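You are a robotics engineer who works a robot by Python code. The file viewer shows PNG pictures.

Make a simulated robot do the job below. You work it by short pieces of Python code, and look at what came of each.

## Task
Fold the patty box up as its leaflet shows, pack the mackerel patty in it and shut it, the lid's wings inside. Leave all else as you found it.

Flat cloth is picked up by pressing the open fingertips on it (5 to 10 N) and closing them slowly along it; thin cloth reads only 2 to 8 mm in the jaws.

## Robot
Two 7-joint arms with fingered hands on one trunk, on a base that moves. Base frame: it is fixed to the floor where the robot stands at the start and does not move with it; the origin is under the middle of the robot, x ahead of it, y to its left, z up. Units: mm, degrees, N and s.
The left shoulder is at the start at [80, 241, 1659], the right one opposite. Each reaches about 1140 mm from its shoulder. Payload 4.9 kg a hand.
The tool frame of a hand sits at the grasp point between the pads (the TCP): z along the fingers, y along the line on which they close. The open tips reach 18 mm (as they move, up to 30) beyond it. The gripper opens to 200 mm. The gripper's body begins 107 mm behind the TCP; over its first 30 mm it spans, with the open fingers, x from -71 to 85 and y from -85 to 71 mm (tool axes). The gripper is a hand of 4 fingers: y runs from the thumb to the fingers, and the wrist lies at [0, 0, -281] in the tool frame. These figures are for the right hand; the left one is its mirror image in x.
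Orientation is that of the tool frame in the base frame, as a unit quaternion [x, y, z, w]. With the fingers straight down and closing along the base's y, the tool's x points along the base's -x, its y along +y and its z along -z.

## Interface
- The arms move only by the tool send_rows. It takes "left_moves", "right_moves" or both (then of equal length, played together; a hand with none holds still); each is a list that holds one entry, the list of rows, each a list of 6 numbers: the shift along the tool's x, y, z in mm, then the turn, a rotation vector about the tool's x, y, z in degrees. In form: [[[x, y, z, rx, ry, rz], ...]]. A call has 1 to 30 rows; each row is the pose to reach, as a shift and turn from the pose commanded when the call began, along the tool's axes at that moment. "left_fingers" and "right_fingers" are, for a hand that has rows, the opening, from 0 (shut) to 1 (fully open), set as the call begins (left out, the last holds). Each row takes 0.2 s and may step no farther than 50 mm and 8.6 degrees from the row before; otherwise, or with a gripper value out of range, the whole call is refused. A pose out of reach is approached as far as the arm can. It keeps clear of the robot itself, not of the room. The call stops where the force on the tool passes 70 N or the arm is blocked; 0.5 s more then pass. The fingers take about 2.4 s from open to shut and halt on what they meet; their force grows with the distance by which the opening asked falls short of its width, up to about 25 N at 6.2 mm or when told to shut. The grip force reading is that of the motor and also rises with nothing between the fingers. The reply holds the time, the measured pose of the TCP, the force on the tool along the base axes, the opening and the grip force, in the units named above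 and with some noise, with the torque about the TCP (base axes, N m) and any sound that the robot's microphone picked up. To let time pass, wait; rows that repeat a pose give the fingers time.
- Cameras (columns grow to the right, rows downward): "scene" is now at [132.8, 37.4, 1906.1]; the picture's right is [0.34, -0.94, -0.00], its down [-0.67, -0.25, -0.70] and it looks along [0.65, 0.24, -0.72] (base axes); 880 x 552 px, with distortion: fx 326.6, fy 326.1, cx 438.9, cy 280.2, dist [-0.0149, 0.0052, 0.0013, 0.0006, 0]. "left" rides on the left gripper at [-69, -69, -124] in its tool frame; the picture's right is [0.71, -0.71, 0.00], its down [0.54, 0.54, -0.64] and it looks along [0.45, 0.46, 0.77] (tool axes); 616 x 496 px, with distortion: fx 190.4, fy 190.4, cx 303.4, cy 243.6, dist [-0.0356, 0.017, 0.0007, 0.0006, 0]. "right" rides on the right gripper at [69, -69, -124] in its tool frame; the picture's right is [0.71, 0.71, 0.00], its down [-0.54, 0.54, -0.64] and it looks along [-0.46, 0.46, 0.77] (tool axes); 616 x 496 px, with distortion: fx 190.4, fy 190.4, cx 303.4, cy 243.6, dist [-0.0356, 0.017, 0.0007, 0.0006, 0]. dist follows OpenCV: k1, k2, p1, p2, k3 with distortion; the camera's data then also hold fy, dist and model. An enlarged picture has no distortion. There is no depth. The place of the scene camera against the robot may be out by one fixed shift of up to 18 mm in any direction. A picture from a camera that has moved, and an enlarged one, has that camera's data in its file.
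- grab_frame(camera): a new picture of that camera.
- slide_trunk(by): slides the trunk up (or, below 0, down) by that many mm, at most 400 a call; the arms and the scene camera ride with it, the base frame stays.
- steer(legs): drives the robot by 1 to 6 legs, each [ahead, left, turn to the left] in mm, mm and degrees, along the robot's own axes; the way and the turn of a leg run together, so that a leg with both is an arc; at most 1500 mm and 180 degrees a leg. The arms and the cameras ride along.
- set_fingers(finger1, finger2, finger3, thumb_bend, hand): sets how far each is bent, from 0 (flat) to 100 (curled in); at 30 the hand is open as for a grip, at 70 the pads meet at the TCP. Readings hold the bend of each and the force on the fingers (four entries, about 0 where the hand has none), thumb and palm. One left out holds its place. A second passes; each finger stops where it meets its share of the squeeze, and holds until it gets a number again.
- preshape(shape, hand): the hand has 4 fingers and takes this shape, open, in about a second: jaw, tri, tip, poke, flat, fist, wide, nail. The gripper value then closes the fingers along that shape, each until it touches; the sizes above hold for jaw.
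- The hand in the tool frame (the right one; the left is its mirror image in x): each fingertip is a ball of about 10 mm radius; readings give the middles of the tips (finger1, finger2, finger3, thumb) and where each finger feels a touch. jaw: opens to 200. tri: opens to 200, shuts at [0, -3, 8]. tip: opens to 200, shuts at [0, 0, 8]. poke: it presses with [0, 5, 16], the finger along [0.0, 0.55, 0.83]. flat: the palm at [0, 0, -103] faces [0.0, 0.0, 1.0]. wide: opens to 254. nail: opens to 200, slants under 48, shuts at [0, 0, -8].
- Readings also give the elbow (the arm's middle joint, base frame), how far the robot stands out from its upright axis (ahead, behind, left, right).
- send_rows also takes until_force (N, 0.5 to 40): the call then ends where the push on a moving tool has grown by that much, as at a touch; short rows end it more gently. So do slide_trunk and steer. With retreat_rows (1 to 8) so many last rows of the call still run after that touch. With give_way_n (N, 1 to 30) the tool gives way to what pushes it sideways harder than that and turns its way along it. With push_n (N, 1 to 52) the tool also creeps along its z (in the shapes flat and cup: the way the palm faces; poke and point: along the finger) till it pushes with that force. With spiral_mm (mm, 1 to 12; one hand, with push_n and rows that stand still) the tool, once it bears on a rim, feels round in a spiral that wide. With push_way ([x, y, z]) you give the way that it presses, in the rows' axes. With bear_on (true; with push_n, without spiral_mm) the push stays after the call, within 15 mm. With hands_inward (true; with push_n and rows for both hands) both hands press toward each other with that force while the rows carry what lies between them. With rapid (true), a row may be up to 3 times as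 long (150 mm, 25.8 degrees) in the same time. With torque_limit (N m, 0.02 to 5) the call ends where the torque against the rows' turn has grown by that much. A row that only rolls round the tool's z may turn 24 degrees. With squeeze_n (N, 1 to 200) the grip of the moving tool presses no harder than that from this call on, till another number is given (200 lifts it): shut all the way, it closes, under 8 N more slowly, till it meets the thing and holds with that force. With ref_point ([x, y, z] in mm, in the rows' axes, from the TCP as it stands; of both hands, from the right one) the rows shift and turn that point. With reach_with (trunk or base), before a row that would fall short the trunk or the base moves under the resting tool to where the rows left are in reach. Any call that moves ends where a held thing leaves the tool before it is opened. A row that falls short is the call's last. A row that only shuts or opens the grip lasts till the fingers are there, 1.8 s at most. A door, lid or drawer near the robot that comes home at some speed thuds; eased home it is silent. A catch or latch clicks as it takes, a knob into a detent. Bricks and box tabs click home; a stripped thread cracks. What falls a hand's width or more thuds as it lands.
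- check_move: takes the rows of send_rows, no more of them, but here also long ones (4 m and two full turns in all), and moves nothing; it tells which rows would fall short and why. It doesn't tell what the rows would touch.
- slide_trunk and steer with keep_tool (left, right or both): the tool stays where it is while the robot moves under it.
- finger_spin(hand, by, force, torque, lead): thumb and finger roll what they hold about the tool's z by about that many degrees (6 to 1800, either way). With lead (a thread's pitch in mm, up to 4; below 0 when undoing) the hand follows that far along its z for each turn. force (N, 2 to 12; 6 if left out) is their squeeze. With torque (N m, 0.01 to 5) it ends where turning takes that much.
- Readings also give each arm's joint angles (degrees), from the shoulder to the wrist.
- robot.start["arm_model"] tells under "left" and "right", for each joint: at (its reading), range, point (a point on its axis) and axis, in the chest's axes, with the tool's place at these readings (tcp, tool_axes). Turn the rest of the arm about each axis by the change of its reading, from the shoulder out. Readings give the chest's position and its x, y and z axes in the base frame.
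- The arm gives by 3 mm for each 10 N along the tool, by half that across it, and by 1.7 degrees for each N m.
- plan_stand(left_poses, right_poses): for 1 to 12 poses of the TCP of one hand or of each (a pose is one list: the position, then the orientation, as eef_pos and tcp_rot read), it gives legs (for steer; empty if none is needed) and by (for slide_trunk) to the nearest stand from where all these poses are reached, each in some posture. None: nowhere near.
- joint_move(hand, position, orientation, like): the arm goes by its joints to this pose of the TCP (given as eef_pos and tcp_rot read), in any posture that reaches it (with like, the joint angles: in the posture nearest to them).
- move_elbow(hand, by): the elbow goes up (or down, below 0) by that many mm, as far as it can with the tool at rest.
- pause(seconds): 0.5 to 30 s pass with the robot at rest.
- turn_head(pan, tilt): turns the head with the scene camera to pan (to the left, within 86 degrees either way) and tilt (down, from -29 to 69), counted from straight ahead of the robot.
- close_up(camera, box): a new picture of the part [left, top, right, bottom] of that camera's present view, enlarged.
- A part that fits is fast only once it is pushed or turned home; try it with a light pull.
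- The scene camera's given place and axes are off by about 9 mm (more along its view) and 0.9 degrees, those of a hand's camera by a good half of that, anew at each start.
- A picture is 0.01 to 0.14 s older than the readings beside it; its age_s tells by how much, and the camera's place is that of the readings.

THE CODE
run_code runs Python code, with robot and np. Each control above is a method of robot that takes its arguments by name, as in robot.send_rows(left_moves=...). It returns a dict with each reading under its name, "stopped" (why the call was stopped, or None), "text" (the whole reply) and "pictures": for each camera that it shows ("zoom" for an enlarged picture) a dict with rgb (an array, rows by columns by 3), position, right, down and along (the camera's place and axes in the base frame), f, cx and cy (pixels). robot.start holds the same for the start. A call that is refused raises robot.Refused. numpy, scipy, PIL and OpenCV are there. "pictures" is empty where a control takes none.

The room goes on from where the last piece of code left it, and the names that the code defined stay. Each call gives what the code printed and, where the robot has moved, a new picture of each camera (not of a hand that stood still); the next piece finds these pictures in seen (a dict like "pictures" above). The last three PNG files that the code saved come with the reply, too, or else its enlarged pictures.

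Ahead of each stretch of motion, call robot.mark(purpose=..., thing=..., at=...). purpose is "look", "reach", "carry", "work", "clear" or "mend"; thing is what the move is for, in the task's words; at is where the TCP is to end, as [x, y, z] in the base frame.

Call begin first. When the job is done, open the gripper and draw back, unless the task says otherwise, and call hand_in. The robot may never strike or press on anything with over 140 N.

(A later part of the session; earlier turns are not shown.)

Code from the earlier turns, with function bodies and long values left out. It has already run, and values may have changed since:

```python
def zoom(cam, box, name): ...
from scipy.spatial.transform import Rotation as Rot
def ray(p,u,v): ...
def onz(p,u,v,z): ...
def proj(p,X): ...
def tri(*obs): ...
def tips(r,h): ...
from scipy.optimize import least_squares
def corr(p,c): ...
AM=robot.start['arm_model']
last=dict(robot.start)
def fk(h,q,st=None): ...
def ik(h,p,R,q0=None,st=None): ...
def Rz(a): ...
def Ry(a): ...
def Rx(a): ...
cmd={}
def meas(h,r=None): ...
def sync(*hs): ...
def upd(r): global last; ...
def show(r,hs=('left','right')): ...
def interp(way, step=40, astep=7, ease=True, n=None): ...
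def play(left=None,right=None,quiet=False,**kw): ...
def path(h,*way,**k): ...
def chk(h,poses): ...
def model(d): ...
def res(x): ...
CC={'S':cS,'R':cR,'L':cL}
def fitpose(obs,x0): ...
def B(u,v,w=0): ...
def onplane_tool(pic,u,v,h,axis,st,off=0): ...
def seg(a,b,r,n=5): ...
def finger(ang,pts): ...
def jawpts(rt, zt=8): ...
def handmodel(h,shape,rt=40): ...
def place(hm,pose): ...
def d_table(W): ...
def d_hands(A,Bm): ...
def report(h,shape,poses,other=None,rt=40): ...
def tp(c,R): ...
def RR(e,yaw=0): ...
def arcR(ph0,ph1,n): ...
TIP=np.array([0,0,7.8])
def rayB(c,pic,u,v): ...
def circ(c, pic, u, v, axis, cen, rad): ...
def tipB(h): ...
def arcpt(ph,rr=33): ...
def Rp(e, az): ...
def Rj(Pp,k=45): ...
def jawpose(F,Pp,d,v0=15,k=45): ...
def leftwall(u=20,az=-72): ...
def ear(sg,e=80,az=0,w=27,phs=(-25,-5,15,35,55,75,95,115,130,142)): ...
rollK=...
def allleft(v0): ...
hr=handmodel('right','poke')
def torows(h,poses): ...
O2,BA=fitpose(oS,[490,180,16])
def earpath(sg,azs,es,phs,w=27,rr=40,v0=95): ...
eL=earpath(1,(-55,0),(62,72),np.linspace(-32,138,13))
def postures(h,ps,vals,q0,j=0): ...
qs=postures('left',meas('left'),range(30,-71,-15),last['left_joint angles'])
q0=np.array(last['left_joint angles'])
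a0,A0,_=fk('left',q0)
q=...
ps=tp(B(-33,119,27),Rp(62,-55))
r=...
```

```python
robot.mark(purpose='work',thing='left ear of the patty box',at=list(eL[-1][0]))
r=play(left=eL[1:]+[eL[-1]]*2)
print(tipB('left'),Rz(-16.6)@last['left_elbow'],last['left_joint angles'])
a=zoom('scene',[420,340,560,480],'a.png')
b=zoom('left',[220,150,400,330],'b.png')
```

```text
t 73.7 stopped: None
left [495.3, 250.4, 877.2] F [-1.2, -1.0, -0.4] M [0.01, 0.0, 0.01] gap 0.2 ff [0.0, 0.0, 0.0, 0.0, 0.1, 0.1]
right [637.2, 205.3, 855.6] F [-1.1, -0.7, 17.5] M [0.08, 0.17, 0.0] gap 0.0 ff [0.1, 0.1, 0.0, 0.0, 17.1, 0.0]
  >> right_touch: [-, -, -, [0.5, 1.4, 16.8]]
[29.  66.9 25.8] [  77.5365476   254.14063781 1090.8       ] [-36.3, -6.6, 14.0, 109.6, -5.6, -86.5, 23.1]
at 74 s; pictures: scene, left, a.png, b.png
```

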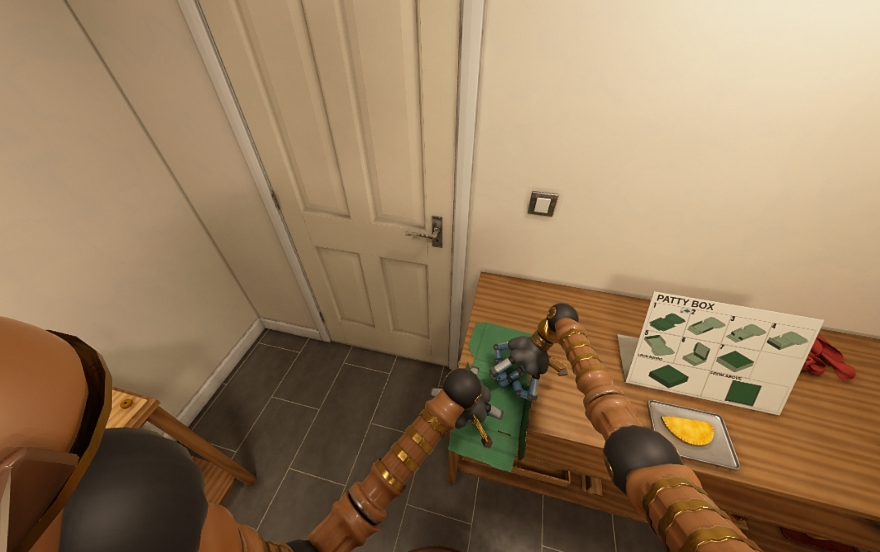

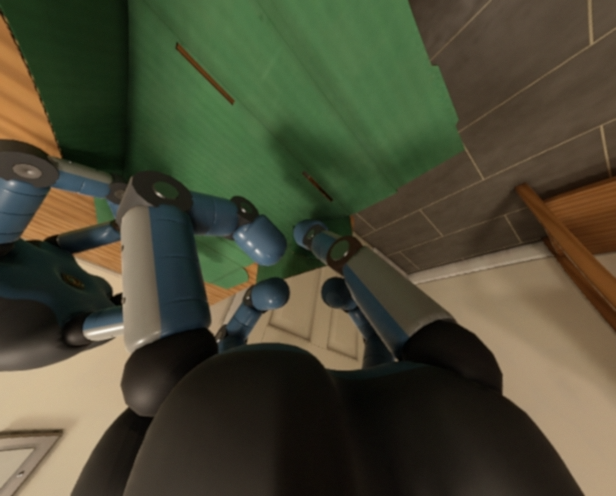

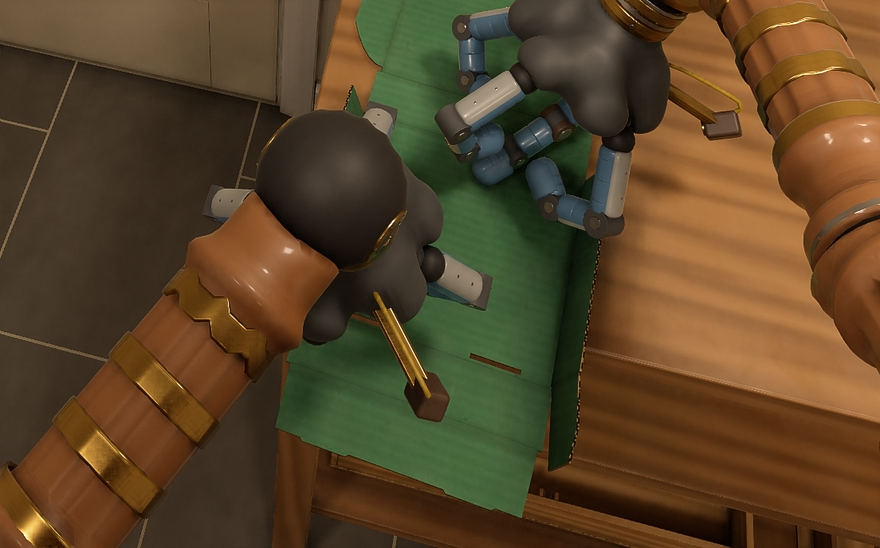

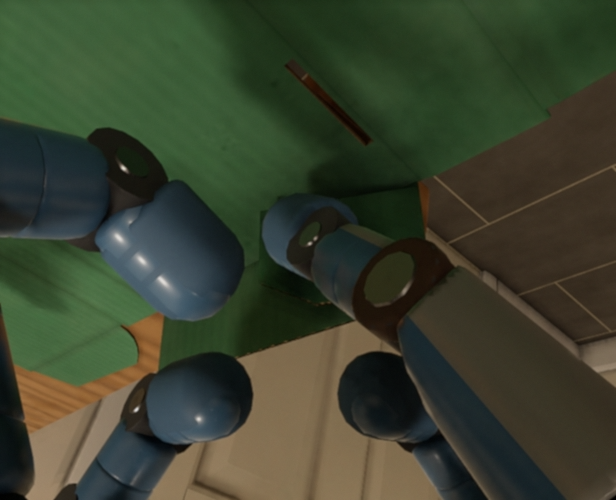

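```python
WR=place(hr,meas('right'))
eR=earpath(-1,(10,-20),(72,64),np.linspace(-38,138,13),v0=97)
report('left','poke',eR,WR)
pl=path('left',tp(B(8,45,36),Rp(72,0)),tp(B(-20,10,64),Rp(72,2)),tp(B(-36,-105,66),Rp(72,8)),tp(B(-34,-123,48),Rp(72,10)),eR[0],step=24)
report('left','poke',pl,WR);chk('left',pl+eR[1:])
robot.mark(purpose='reach',thing='right ear of the patty box',at=list(eR[0][0]))
r=play(left=pl)
print(tipB('left'),Rz(-16.6)@last['left_elbow'],last['left_joint angles'])
a=zoom('scene',[420,340,560,480],'a.png')
b=zoom('right',[250,100,600,320],'b.png')
```

```text
left 13 rows; table (np.float64(17.3), 'th', 12) other hand (np.float64(31.9), 'f2', 'f1', 12)
left 12 rows; table (np.float64(20.4), 'th', 0) other hand (np.float64(32.6), 'f2', 'f2', 0)
every row is in reach
left fingertips at the last pose, as now bent (base frame): [[519.0, 87.0, 911.0], [550.0, 120.0, 927.0], [521.0, 155.0, 912.0], [540.0, 120.0, 869.0]]
t 77.3 stopped: None
left [497.3, 51.1, 875.4] F [0.4, 0.0, -0.7] M [-0.02, 0.0, 0.0] gap 0.2 ff [0.1, 0.0, 0.0, 0.0, 0.1, 0.1]
right [636.0, 205.9, 855.9] F [-2.1, 1.1, 15.8] M [0.12, 0.2, 0.02] gap 0.0 ff [0.0, 0.0, 0.0, 0.0, 16.6, 0.0]
  >> right_touch: [-, -, -, [0.6, 1.1, 16.6]]
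[ -29.7 -123.    24. ] [ 124.71857615  193.63976028 1094.3       ] [-45.8, 2.9, -1.7, 99.4, -15.7, -92.7, 56.5]
at 77 s; pictures: scene, left, a.png, b.png
```

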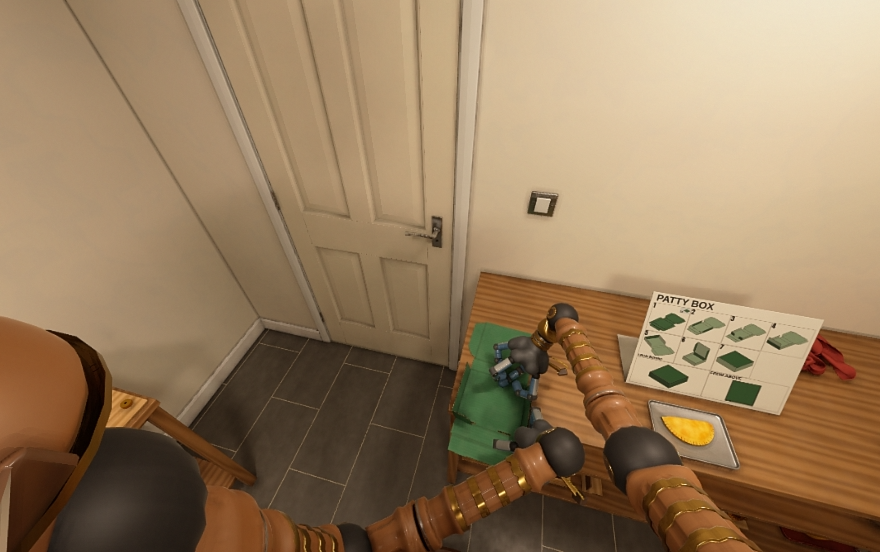

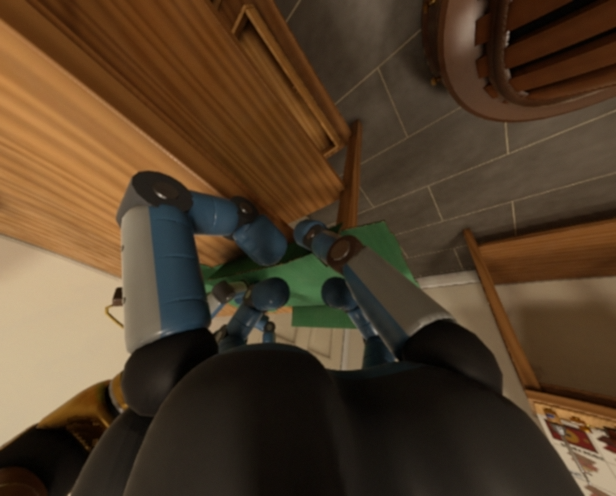

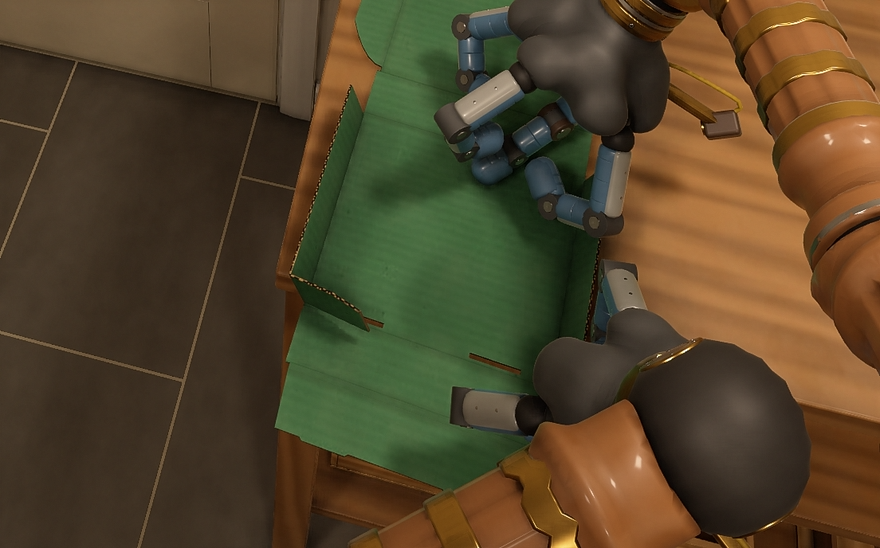

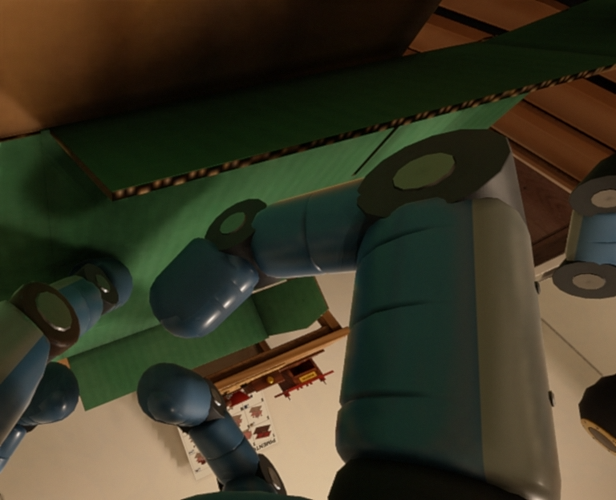

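```python
print('left wall',circ('S',a,349,86,0,(91.2,-1),41)[0],circ('S',a,291,274,0,(91.2,-1),41)[0])
o,d=rayB('S',a,367,330);print('ear tip',[ (o+d*(w-o[2])/d[2]).round(1) for w in (10,18)])
o,d=rayB('S',a,336,294);print('ear top',[ (o+d*(w-o[2])/d[2]).round(1) for w in (45,50)])
robot.mark(purpose='work',thing='right ear of the patty box',at=list(eR[-1][0]))
eR=earpath(-1,(10,-20),(72,64),np.linspace(-38,139,13),v0=96,w=28)
r=play(left=eR[1:]+[eR[-1]]*2);print(tipB('left'))
b=zoom('left',[180,120,420,330],'b.png')
fl0=tp(B(-108,15,22),Rp(62,0))
pl=path('left',tp(B(8,-45,36),Rp(64,-16)),tp(B(-30,-15,50),Rp(63,-8)),tp(B(-85,10,40),Rp(62,0)),fl0,step=24)
chk('left',pl)
robot.mark(purpose='reach',thing='front wall of the patty box',at=list(fl0[0]))
r=play(left=pl)
print(tipB('left'),Rz(-16.6)@last['left_elbow'],last['left_joint angles'])
a=zoom('scene',[420,340,560,480],'a.png')
c=zoom('left',[100,100,450,380],'c.png')
```

```text
left wall ([163.9, 105.0, 37.6], 70.3) ([1.4, 103.0, 38.3], 73.3)
ear tip [array([-7.7, 42. , 10. ]), array([-10.9,  41.7,  18. ])]
ear top [array([-4.8, 67.9, 45. ]), array([-7. , 67.6, 50. ])]
t 80.6 stopped: None
left [537.5, 120.8, 879.3] F [-0.2, 0.1, 0.7] M [-0.01, -0.01, 0.01] gap 0.2 ff [0.1, 0.1, 0.0, 0.1, 0.3, 0.0]
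right [636.1, 204.8, 858.0] F [-2.0, 0.0, 17.0] M [0.07, 0.18, 0.02] gap 0.0 ff [0.0, 0.0, 0.0, 0.0, 17.2, 0.0]
  >> right_touch: [-, -, -, [0.6, 1.5, 18.0]]
[ 30.1 -70.9  30.3]
every row is in reach
left fingertips at the last pose, as now bent (base frame): [[373.0, 121.0, 905.0], [391.0, 162.0, 922.0], [352.0, 185.0, 906.0], [384.0, 160.0, 865.0]]
t 82.9 stopped: None
left [379.7, 160.1, 872.4] F [-0.3, 0.4, -0.3] M [-0.03, 0.0, -0.01] gap 0.2 ff [0.0, 0.0, 0.0, 0.0, 0.0, 0.1]
right [635.9, 204.9, 858.4] F [-1.1, 0.0, 16.8] M [0.08, 0.19, 0.0] gap 0.0 ff [0.0, 0.1, 0.0, 0.1, 16.8, 0.0]
  >> right_touch: [-, -, -, [0.6, -0.1, 19.2]]
[-108.6   16.4   22.5] [ -17.9713401   338.75253643 1111.2       ] [-45.1, -23.1, -0.2, 120.0, -20.7, -77.4, 47.5]
at 83 s; pictures: scene, left, b.png, a.png, c.png
```

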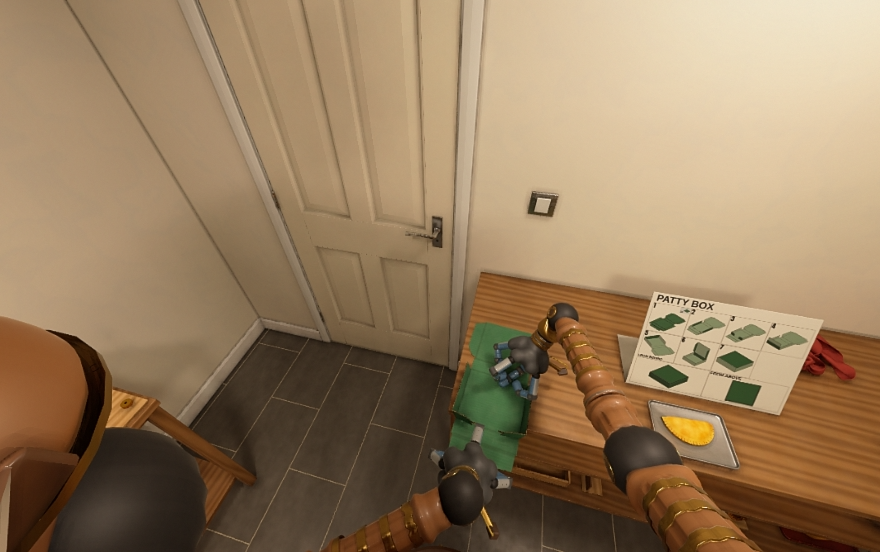

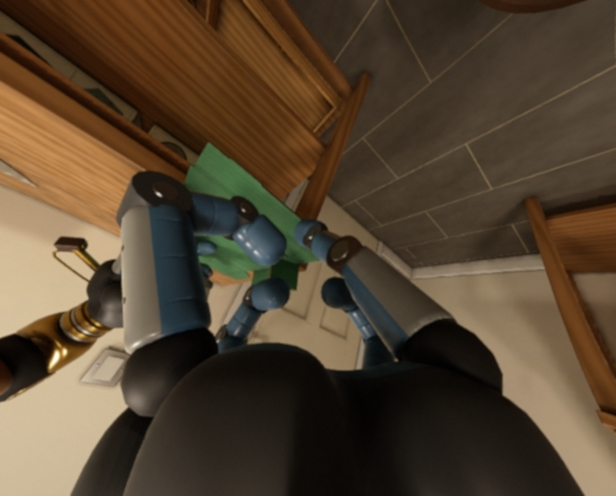

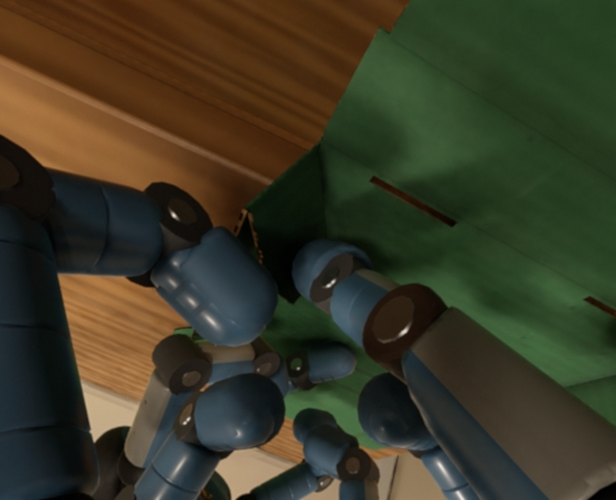

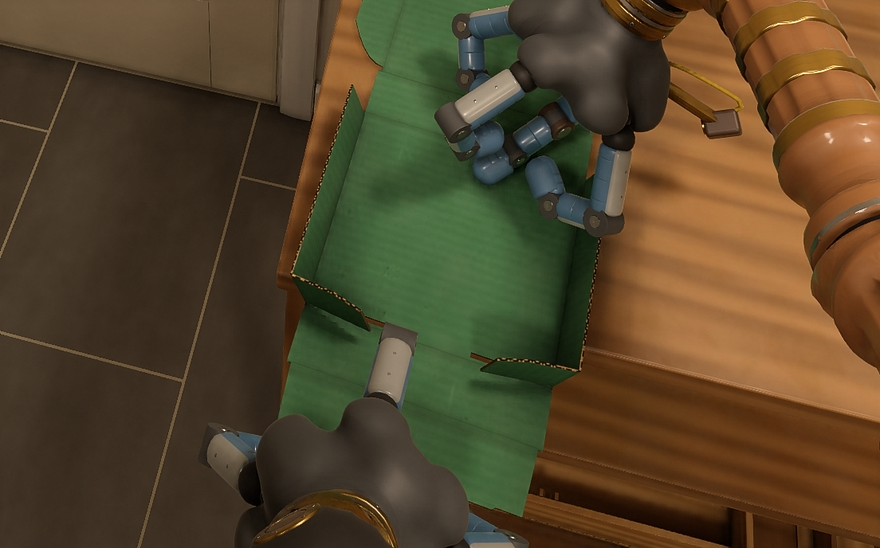

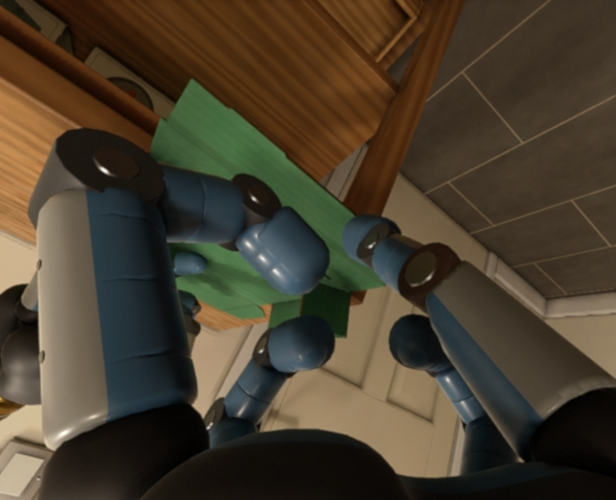

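```python
def pol(c,rr,ang): return (c[0]-rr*np.cos(np.radians(ang)),c[1]+rr*np.sin(np.radians(ang)))
V0=12
K=[((-108,-8),60),((-92,-17),58),(pol((0,-1),82,0),58),(pol((0,-1),72,15),58),(pol((0,-1),66,30),58),(pol((0,-1),64,45),58),(pol((0,-1),64,60),58),(pol((0,-1),66,72),58),((-12,66),58)]
pl=path('left',*[tp(B(uw[0],V0,uw[1]),Rp(e,0)) for uw,e in K],step=11)
report('left','poke',pl,place(hr,meas('right')))
t=robot.check_move(left_moves=[torows('left',pl)])['text'];print(t)
if 'short' not in t:
    robot.mark(purpose='work',thing='front wall of the patty box',at=list(pl[-1][0]))
    r=play(left=pl);print(tipB('left'))
    a=zoom('scene',[420,340,560,480],'a.png')
    b=zoom('right',[250,60,616,320],'b.png')
    c=zoom('left',[100,60,450,380],'c.png')
```

```text
left 17 rows; table (np.float64(64.3), 'th', 16) other hand (np.float64(77.1), 'f2', 'f2', 16)
every row is in reach
left fingertips at the last pose, as now bent (base frame): [[463.0, 146.0, 948.0], [479.0, 187.0, 967.0], [442.0, 211.0, 949.0], [476.0, 186.0, 909.0]]
t 86.9 stopped: None
left [470.6, 184.9, 916.9] F [-1.1, -1.0, -0.7] M [-0.01, 0.01, 0.02] gap 0.2 ff [0.0, 0.0, 0.0, 0.0, 1.0, 0.2]
right [635.9, 205.0, 858.5] F [-1.5, 0.5, 15.7] M [0.04, 0.15, 0.0] gap 0.0 ff [0.0, 0.0, 0.0, 0.1, 15.1, 0.2]
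  >> left_touch: [-, -, -, [-0.2, 7.9, 12.2]]
  >> right_touch: [-, -, -, [0.8, -0.2, 19.0]]
[-14.   12.4  67.2]
at 87 s; pictures: scene, left, a.png, b.png, c.png
```

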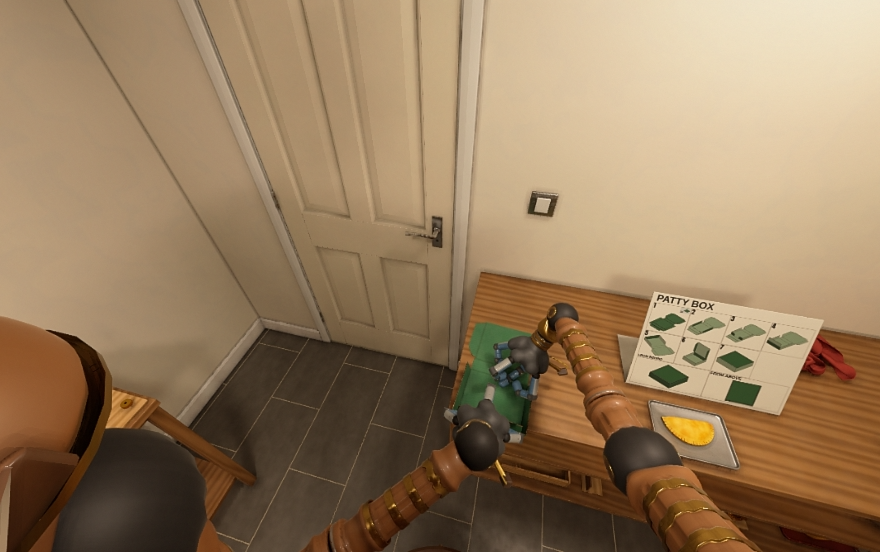

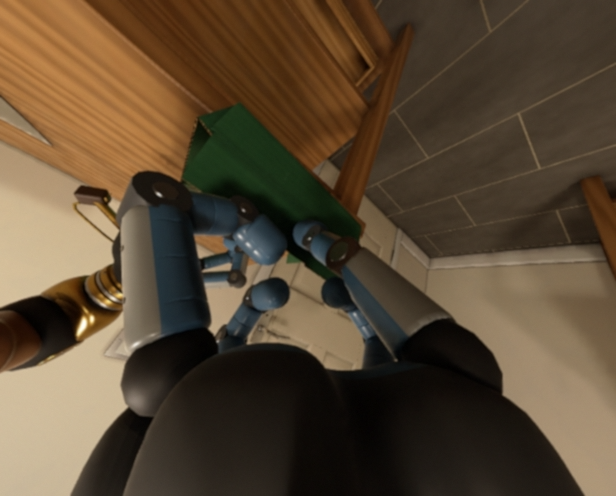

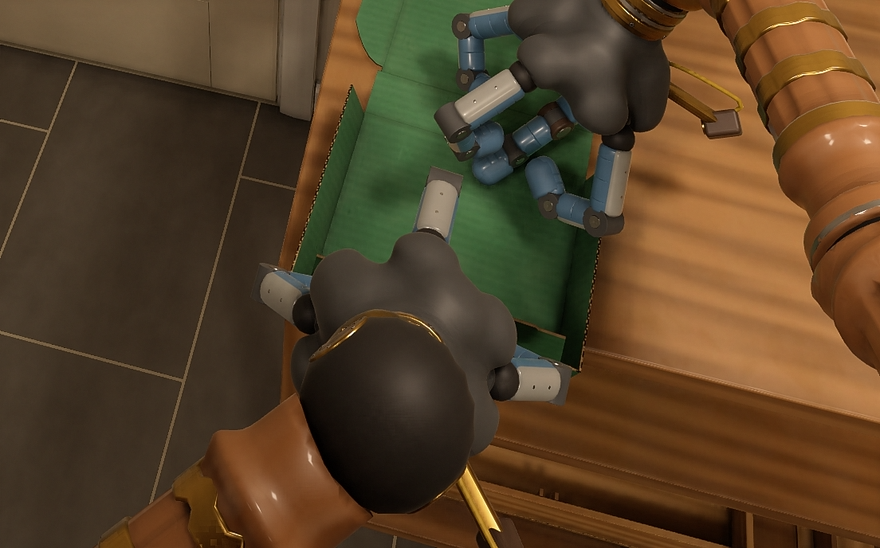

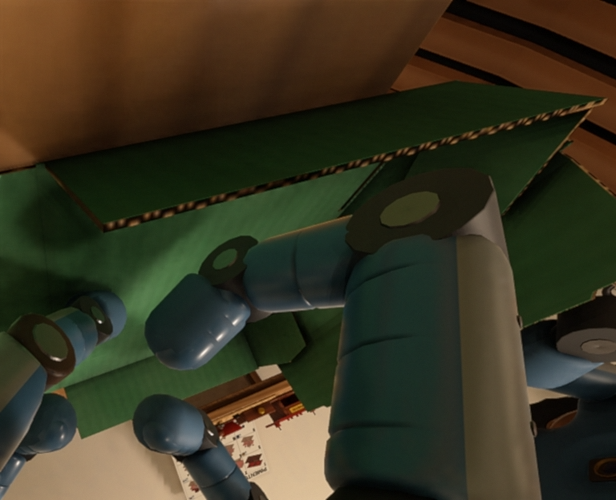

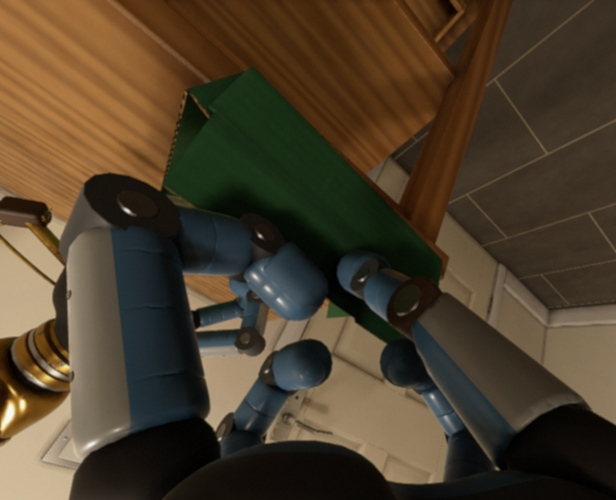

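```python
K=[((-3,70),60),((8,71),63),((19,67),67),((26,59),71),((29,52),74)]
pl=path('left',*[tp(B(uw[0],V0,uw[1]),Rp(e,0)) for uw,e in K],step=8)
report('left','poke',pl,place(hr,meas('right')))
t=robot.check_move(left_moves=[torows('left',pl)])['text'];print(t)
if 'short' not in t:
    r=play(left=pl);print(tipB('left'))
    a=zoom('scene',[420,340,560,480],'a.png')
    b=zoom('right',[250,60,616,320],'b.png')
    c=zoom('left',[100,0,450,320],'c.png')
```

```text
left 8 rows; table (np.float64(42.3), 'th', 7) other hand (np.float64(6.5), 'f2', 'f2', 7)
every row is in reach
left fingertips at the last pose, as now bent (base frame): [[513.0, 162.0, 939.0], [533.0, 204.0, 949.0], [492.0, 227.0, 940.0], [515.0, 198.0, 895.0]]
t 89.1 stopped: None
left [513.1, 196.3, 903.4] F [-1.0, 1.0, 3.9] M [0.01, 0.0, -0.01] gap 0.2 ff [0.1, 0.1, 0.0, 0.0, 3.8, 0.0]
right [636.0, 204.9, 858.5] F [-1.1, 0.8, 15.4] M [0.05, 0.16, -0.01] gap 0.0 ff [0.1, 0.0, 0.0, 0.1, 15.3, 0.1]
  >> left_touch: [-, -, -, [-1.1, 2.3, 18.1]]
  >> right_touch: [-, -, -, [0.8, -0.1, 19.5]]
[31.4 11.  55.8]
at 90 s; pictures: scene, left, a.png, b.png, c.png
```

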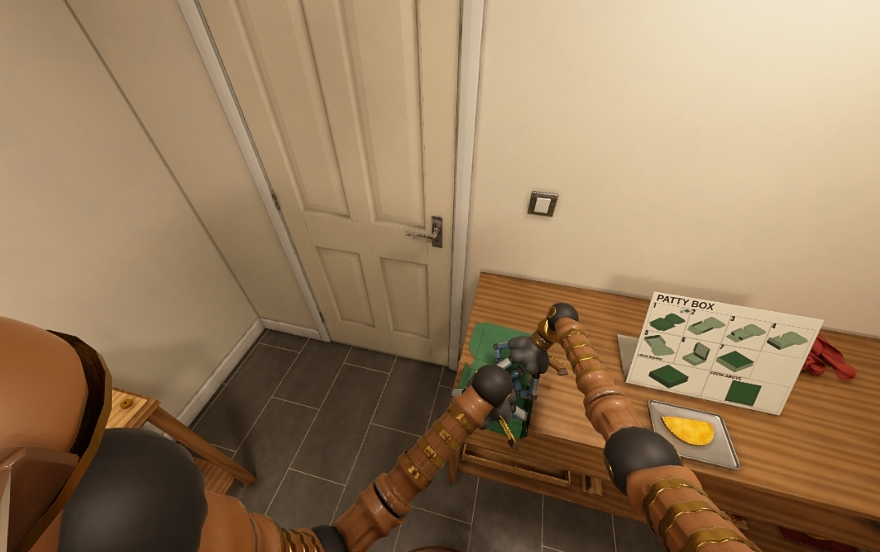

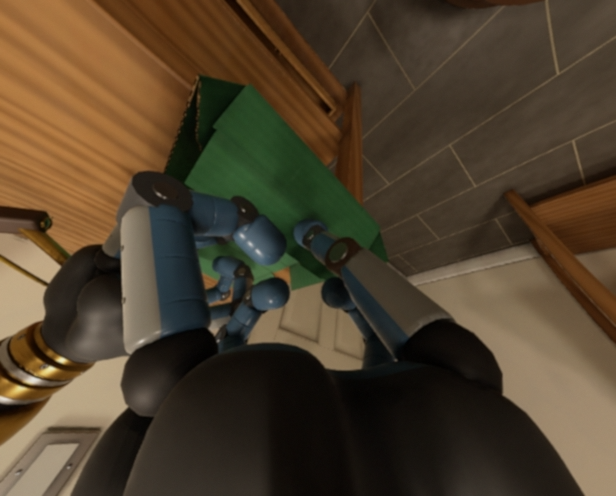

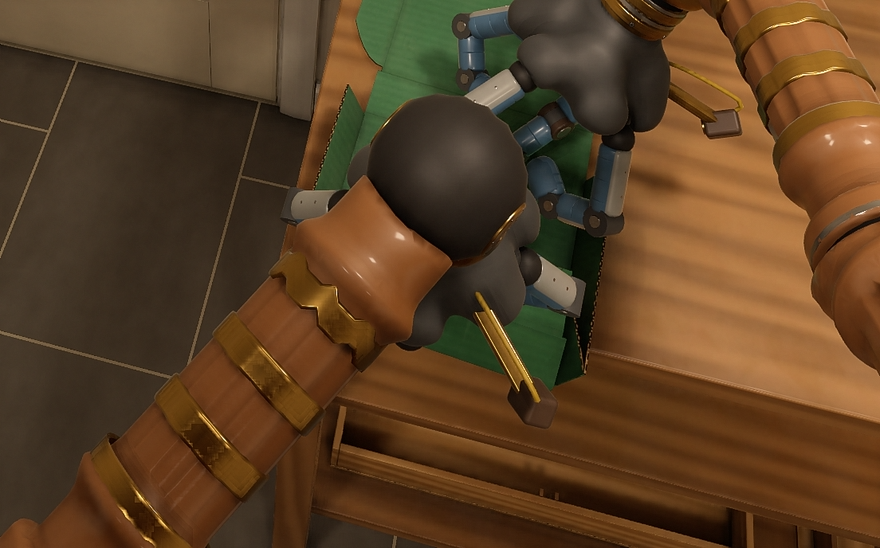

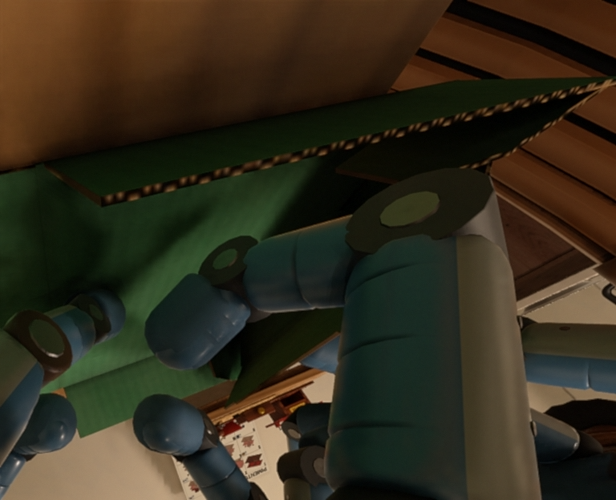

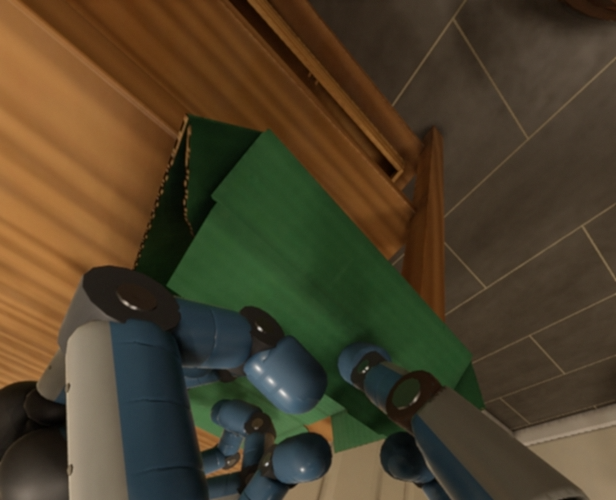

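```python
def onv(c_,pic,u,v,val,ax=1):
    o,d=rayB(c_,pic,u,v);return (o+d*(val-o[ax])/d[ax]).round(1)
def triB(*obs):
    X,e=tri(*[(corr(p,CC[c_]),u,v) for c_,p,u,v in obs]);return (Rz(-BA)@(X-O2)).round(1),np.round(e,1)
print('base corner',onv('L',c,268,130,-91.2),onv('S',a,556,386,0,2),onv('L',c,268,130,0,2))
print('top crease',onv('L',c,214,200,-91.2),circ('L',c,214,200,1,(0,-1),44),circ('S',a,566,339,1,(0,-1),44))
print('inner corner',onv('L',c,168,285,-85.2))
print('ear hinge top',circ('L',c,186,116,0,(-91.2,-1),41)[0],circ('S',a,584,373,0,(-91.2,-1),41)[0])
print('left wall',circ('S',a,346,85,0,(91.2,-1),41)[0])
a2=zoom('scene',[490,400,540,450],'a.png')
c2=zoom('left',[160,50,280,200],'c.png')
b2=zoom('left',[280,180,420,320],'b.png')
```

```text
base corner [ -3.7 -91.2   0.5] [  2.4 -93.3   0. ] [ -3.4 -91.3   0. ]
top crease [ 23.4 -91.2  31.1] [([17.0, -89.4, 39.6], 67.3), ([43.7, -96.7, 4.5], 7.2)] [([20.2, -90.8, 38.1], 62.7), ([42.6, -96.3, -11.8], -14.2)]
inner corner [ 51.1 -85.2  64.8]
ear hinge top ([-0.1, -109.5, 35.7], 116.5) ([1.8, -106.0, 37.2], 111.2)
left wall ([164.8, 108.2, 36.3], 65.6)
at 91 s; pictures: a.png, c.png, b.png
```

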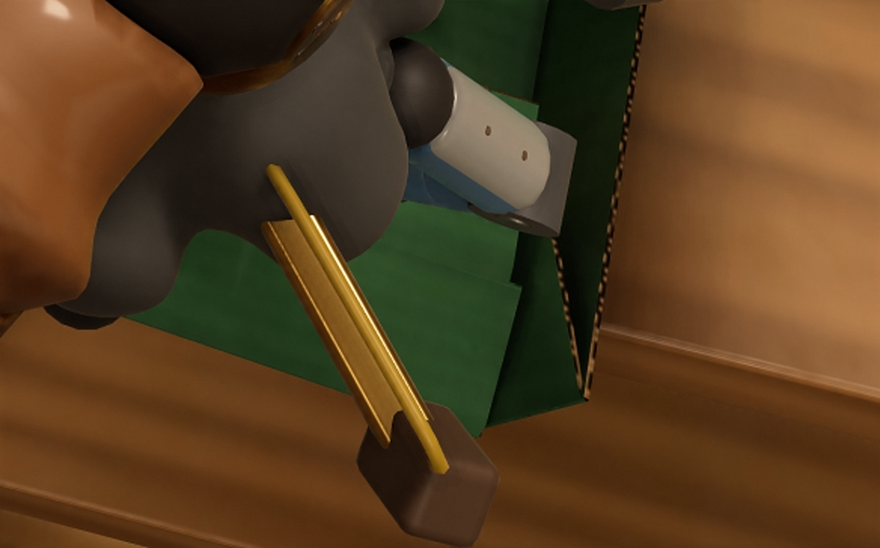

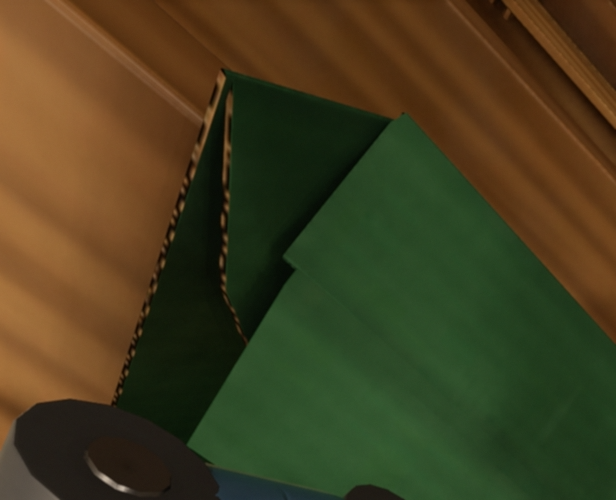

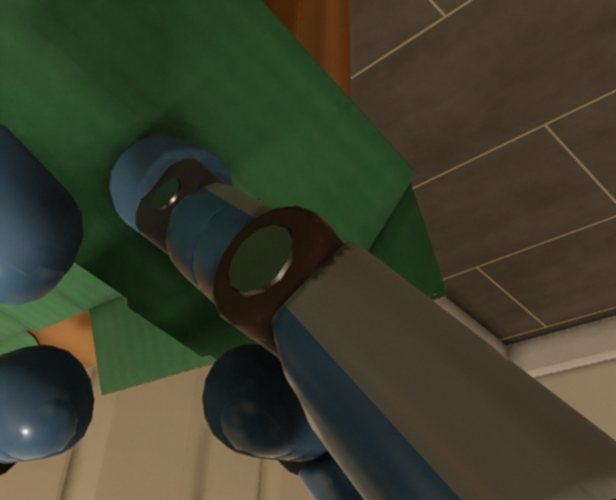

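```python
Rc=Rp(72,180)
def clamp(uc,wc): return (B(uc,0,wc)-Rc@[0,0,8],Rc)
q,e=ik('right',*clamp(130,14));print(q.round(),e,last['right_joint angles'])
hc=handmodel('right','jaw',[107,12,107,12]);WC=place(hc,clamp(130,14))
print(d_table(WC))
rollK=[((-62,62),55),((-35,66),55),((-12,70),55),((5,72),55),((19,66),55),((21,55),60),((25,40),75),((26.5,22),90),((26,15),96)]
hj=handmodel('left','jaw',28)
for k in (45,-45):
  q=np.array(last['left_joint angles'])
  for F,Pp in rollK:
    ps=jawpose(F,Pp,20,10,k);q,e=ik('left',*ps,q);print(k,F,Pp,d_hands(place(hj,ps),WC),q.round(),round(e))
pl=path('left',tp(B(10,12,72),Rp(68,0)),tp(B(-40,12,85),Rp(60,0)),jawpose((-90,120),58,0,12,15),step=20)
pr=path('right',tp(B(146,-12,60),Rp(60,140)),clamp(150,125),step=22)
print(robot.check_move(right_moves=[torows('right',pr+interp([pr[-1],clamp(130,14)]))])['text'])
```

```text
[  -5.   43.  -45.   45.   40.  -95. -146.] 0.0006423946815497337 [-0.9, 39.9, -29.5, 41.5, 47.9, -92.2, -117.0]
{'f1': np.float64(4.300000000000068), 'f2': np.float64(8.008203932499441), 'f3': np.float64(4.300000000000068), 'th': np.float64(0.5917960675006952), 'palm': np.float64(108.04214753444899), 'wrist': np.float64(143.08805990053736), 'cam': np.float64(104.79657565373509)}
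45 (-62, 62) 55 (np.float64(138.8), 'f2', 'f2') [-53. -22.   5. 121. -25. -76.   6.] 0
45 (-35, 66) 55 (np.float64(111.5), 'f2', 'f2') [-52. -20.   7. 119. -23. -76.   3.] 0
45 (-12, 70) 55 (np.float64(88.3), 'f2', 'f2') [-51. -17.   9. 118. -22. -76.   0.] 0
45 (5, 72) 55 (np.float64(71.2), 'f2', 'f2') [-51. -16.  11. 117. -21. -75.  -2.] 0
45 (19, 66) 55 (np.float64(58.6), 'f2', 'f2') [-50. -14.  12. 115. -20. -74.  -3.] 0
45 (21, 55) 60 (np.float64(56.4), 'f2', 'f2') [-49. -12.  13. 114. -16. -78.  -7.] 0
45 (25, 40) 75 (np.float64(46.5), 'f2', 'f2') [-46.  -4.  17. 108.  -6. -92. -16.] 0
45 (26.5, 22) 90 (np.float64(25.0), 'palm', 'f2') [ -42.    5.   20.   99.   -2. -104.  -22.] 0
45 (26, 15) 96 (np.float64(9.3), 'palm', 'f2') [ -41.    9.   21.   94.   -1. -107.  -24.] 0
-45 (-62, 62) 55 (np.float64(138.8), 'f1', 'f2') [-33. -22.  -9. 121. -27. -72.  88.] 0
-45 (-35, 66) 55 (np.float64(111.5), 'f1', 'f2') [-32. -20.  -7. 119. -25. -73.  86.] 0
-45 (-12, 70) 55 (np.float64(88.3), 'f1', 'f2') [-31. -17.  -6. 118. -23. -73.  84.] 0
-45 (5, 72) 55 (np.float64(71.2), 'f1', 'f2') [-31. -15.  -5. 117. -22. -73.  82.] 0
-45 (19, 66) 55 (np.float64(58.6), 'f1', 'f2') [-30. -14.  -4. 115. -21. -72.  82.] 0
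-45 (21, 55) 60 (np.float64(56.4), 'f1', 'f2') [-30. -12.  -3. 114. -17. -77.  79.] 0
-45 (25, 40) 75 (np.float64(46.5), 'f1', 'f2') [-27.  -3.  -1. 108.  -7. -92.  73.] 0
-45 (26.5, 22) 90 (np.float64(25.0), 'palm', 'f2') [ -25.    5.    1.   99.   -0. -104.   70.] 0
-45 (26, 15) 96 (np.float64(9.3), 'palm', 'f2') [ -24.    8.    2.   94.    2. -107.   69.] 0
every row is in reach
right fingertips at the last pose, as now bent (base frame): [[636.0, 190.0, 905.0], [595.0, 212.0, 915.0], [615.0, 254.0, 905.0], [611.0, 217.0, 860.0]]
at 91 s; pictures: scene
```

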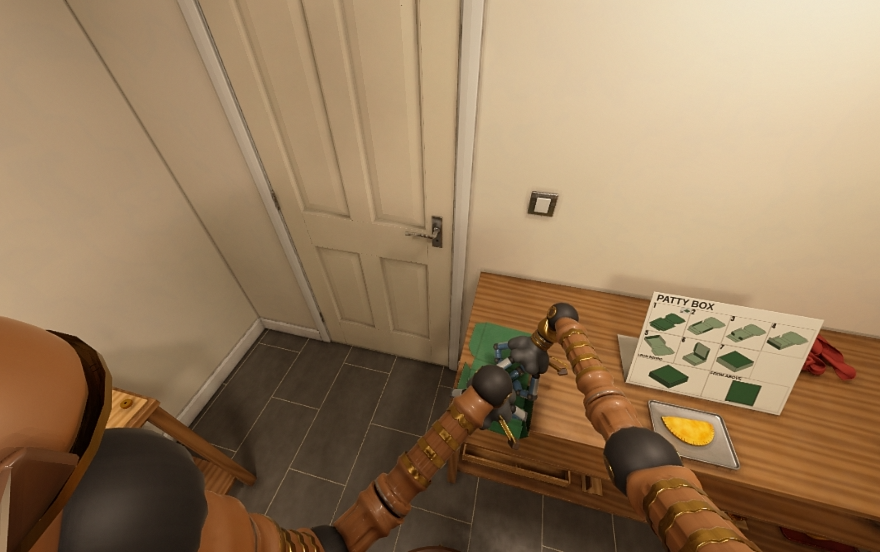

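```python
sync('right')
Rc=Rp(70,180)
stby=jawpose((-105,125),58,0,10,-45)
robot.mark(purpose='clear',thing='front wall of the patty box',at=list(stby[0]))
pl=path('left',tp(B(12,12,68),Rp(68,0)),tp(B(-25,12,72),Rp(62,0)),tp(B(-62,12,78),Rp(60,0)),stby,step=20)
pr=[cmd['right']]*6+path('right',tp(B(144,-14,45),Rp(59,137)),clamp(150,105),step=20)
t=robot.check_move(left_moves=[torows('left',pl)])['text'];print(t)
t=robot.check_move(right_moves=[torows('right',pr)])['text'];print(t)
r=play(left=pl,right=pr)
a=zoom('scene',[420,340,560,480],'a.png')
b=zoom('right',[100,0,616,400],'b.png')
```

```text
every row is in reach
left fingertips at the last pose, as now bent (base frame): [[391.0, 131.0, 1019.0], [376.0, 177.0, 1020.0], [337.0, 165.0, 995.0], [387.0, 154.0, 966.0]]
every row is in reach
right fingertips at the last pose, as now bent (base frame): [[657.0, 197.0, 985.0], [616.0, 220.0, 997.0], [636.0, 262.0, 985.0], [630.0, 224.0, 941.0]]
t 95.1 stopped: None
left [383.6, 155.0, 973.7] F [-0.2, 0.0, -1.0] M [0.0, 0.02, -0.03] gap 0.2 ff [0.0, 0.0, 0.0, 0.0, 0.0, 0.0]
right [633.8, 226.1, 947.9] F [0.1, 0.7, 0.4] M [0.01, 0.0, -0.01] gap 0.0 ff [0.0, 0.1, 0.0, 0.1, 0.1, 0.1]
at 95 s; pictures: scene, right, left, a.png, b.png
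```

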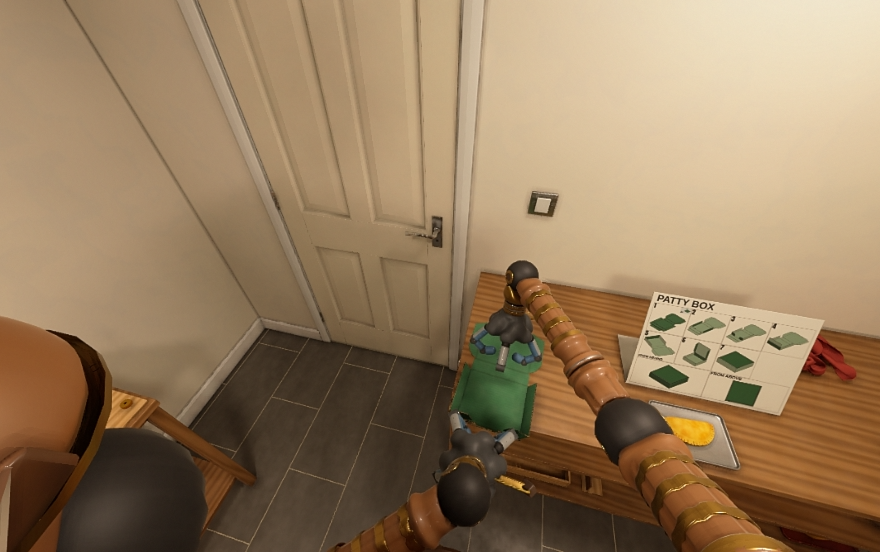

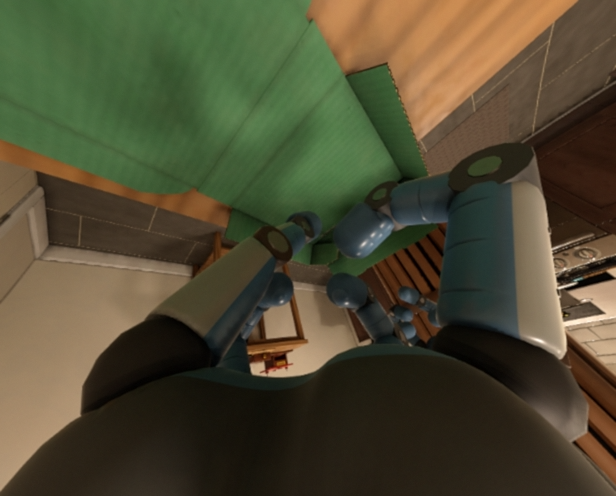

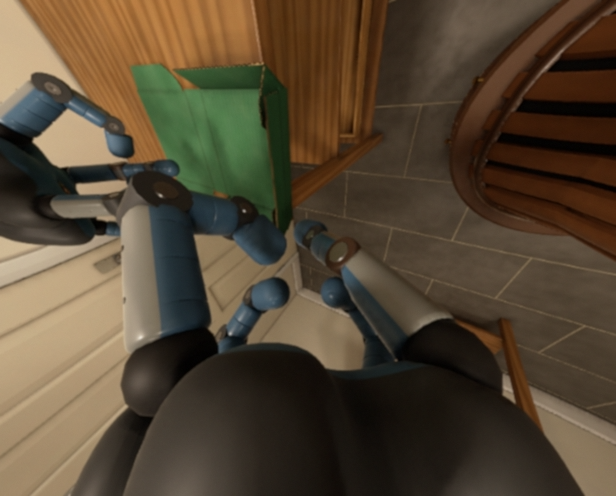

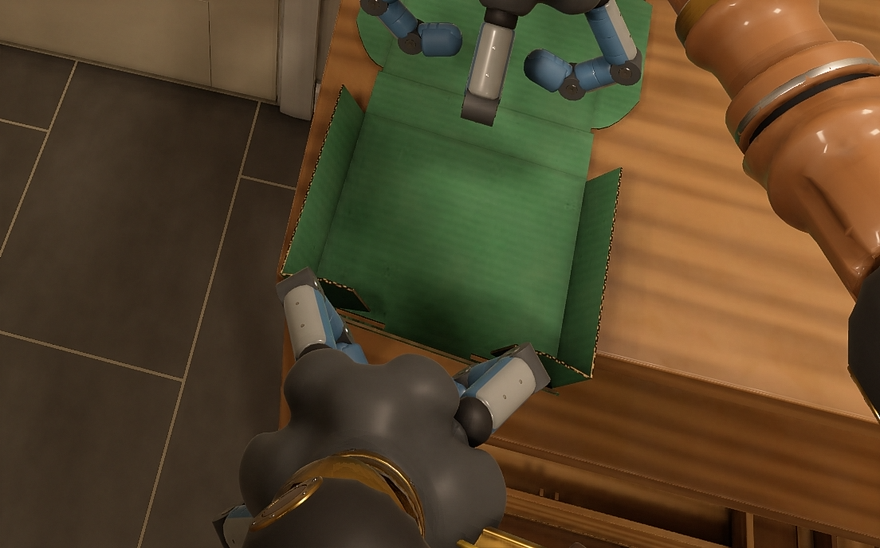

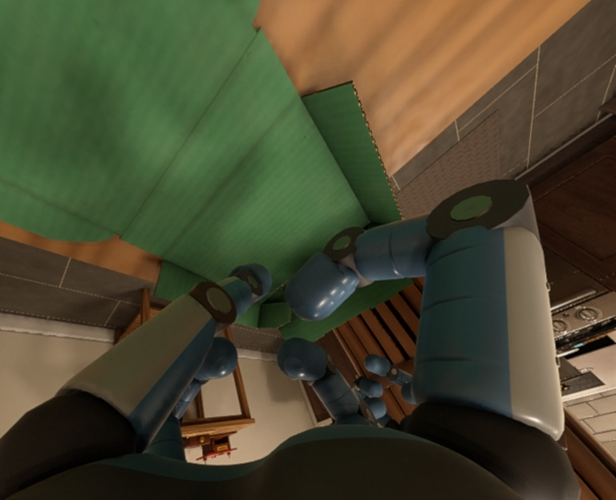

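```python
oS=[('S',a,'baseBL',361,115),('S',a,'baseBR',586,182),('S',a,(207.3,90),380,67),('S',a,(207.3,-90),592,130)]
fitpose(oS,[490,180,16])
print(circ('S',a,344,85,0,(91.2,-1),41)[0],circ('S',a,621,168,0,(-91.2,-1),41)[0],circ('S',a,282,274,0,(91.2,-1),41)[0],circ('S',a,592,377,0,(-91.2,-1),41)[0])
robot.mark(purpose='reach',thing='side walls of the patty box',at=list(clamp(134,14)[0]))
r=upd(robot.preshape(shape='wide',hand='right'));print(r['right_fingertips'],r['right_bend'])
r=upd(robot.set_fingers(finger2=68,thumb_bend=68,hand='right'));print(r['right_fingertips'],r['right_bend'],r['right_shape'])
a=zoom('scene',[420,300,600,440],'a.png')
c=zoom('left',[150,40,330,240],'c.png')
```

```text
pose [493.4 180.5  17.7] res [3.2 2.  3.1 2.4]
([165.3, 110.2, 35.3], 62.4) ([165.3, -110.9, 35.0], 118.7) ([1.1, 110.3, 35.3], 62.3) ([2.6, -111.5, 34.6], 119.7)
[[136.4, -0.3, -8.1], [0.2, 135.2, -8.1], [-136.2, 0.1, -8.0], [0.1, -135.6, -10.1]] [13.0, 13.0, 12.0, 0.0]
[[137.5, 0.2, -9.0], [-0.1, 91.0, 13.4], [-136.3, -0.5, -9.4], [0.5, -64.7, 18.3]] [11.0, 37.0, 11.0, 33.0] fingers
at 97 s; pictures: scene, right, a.png, c.png
```

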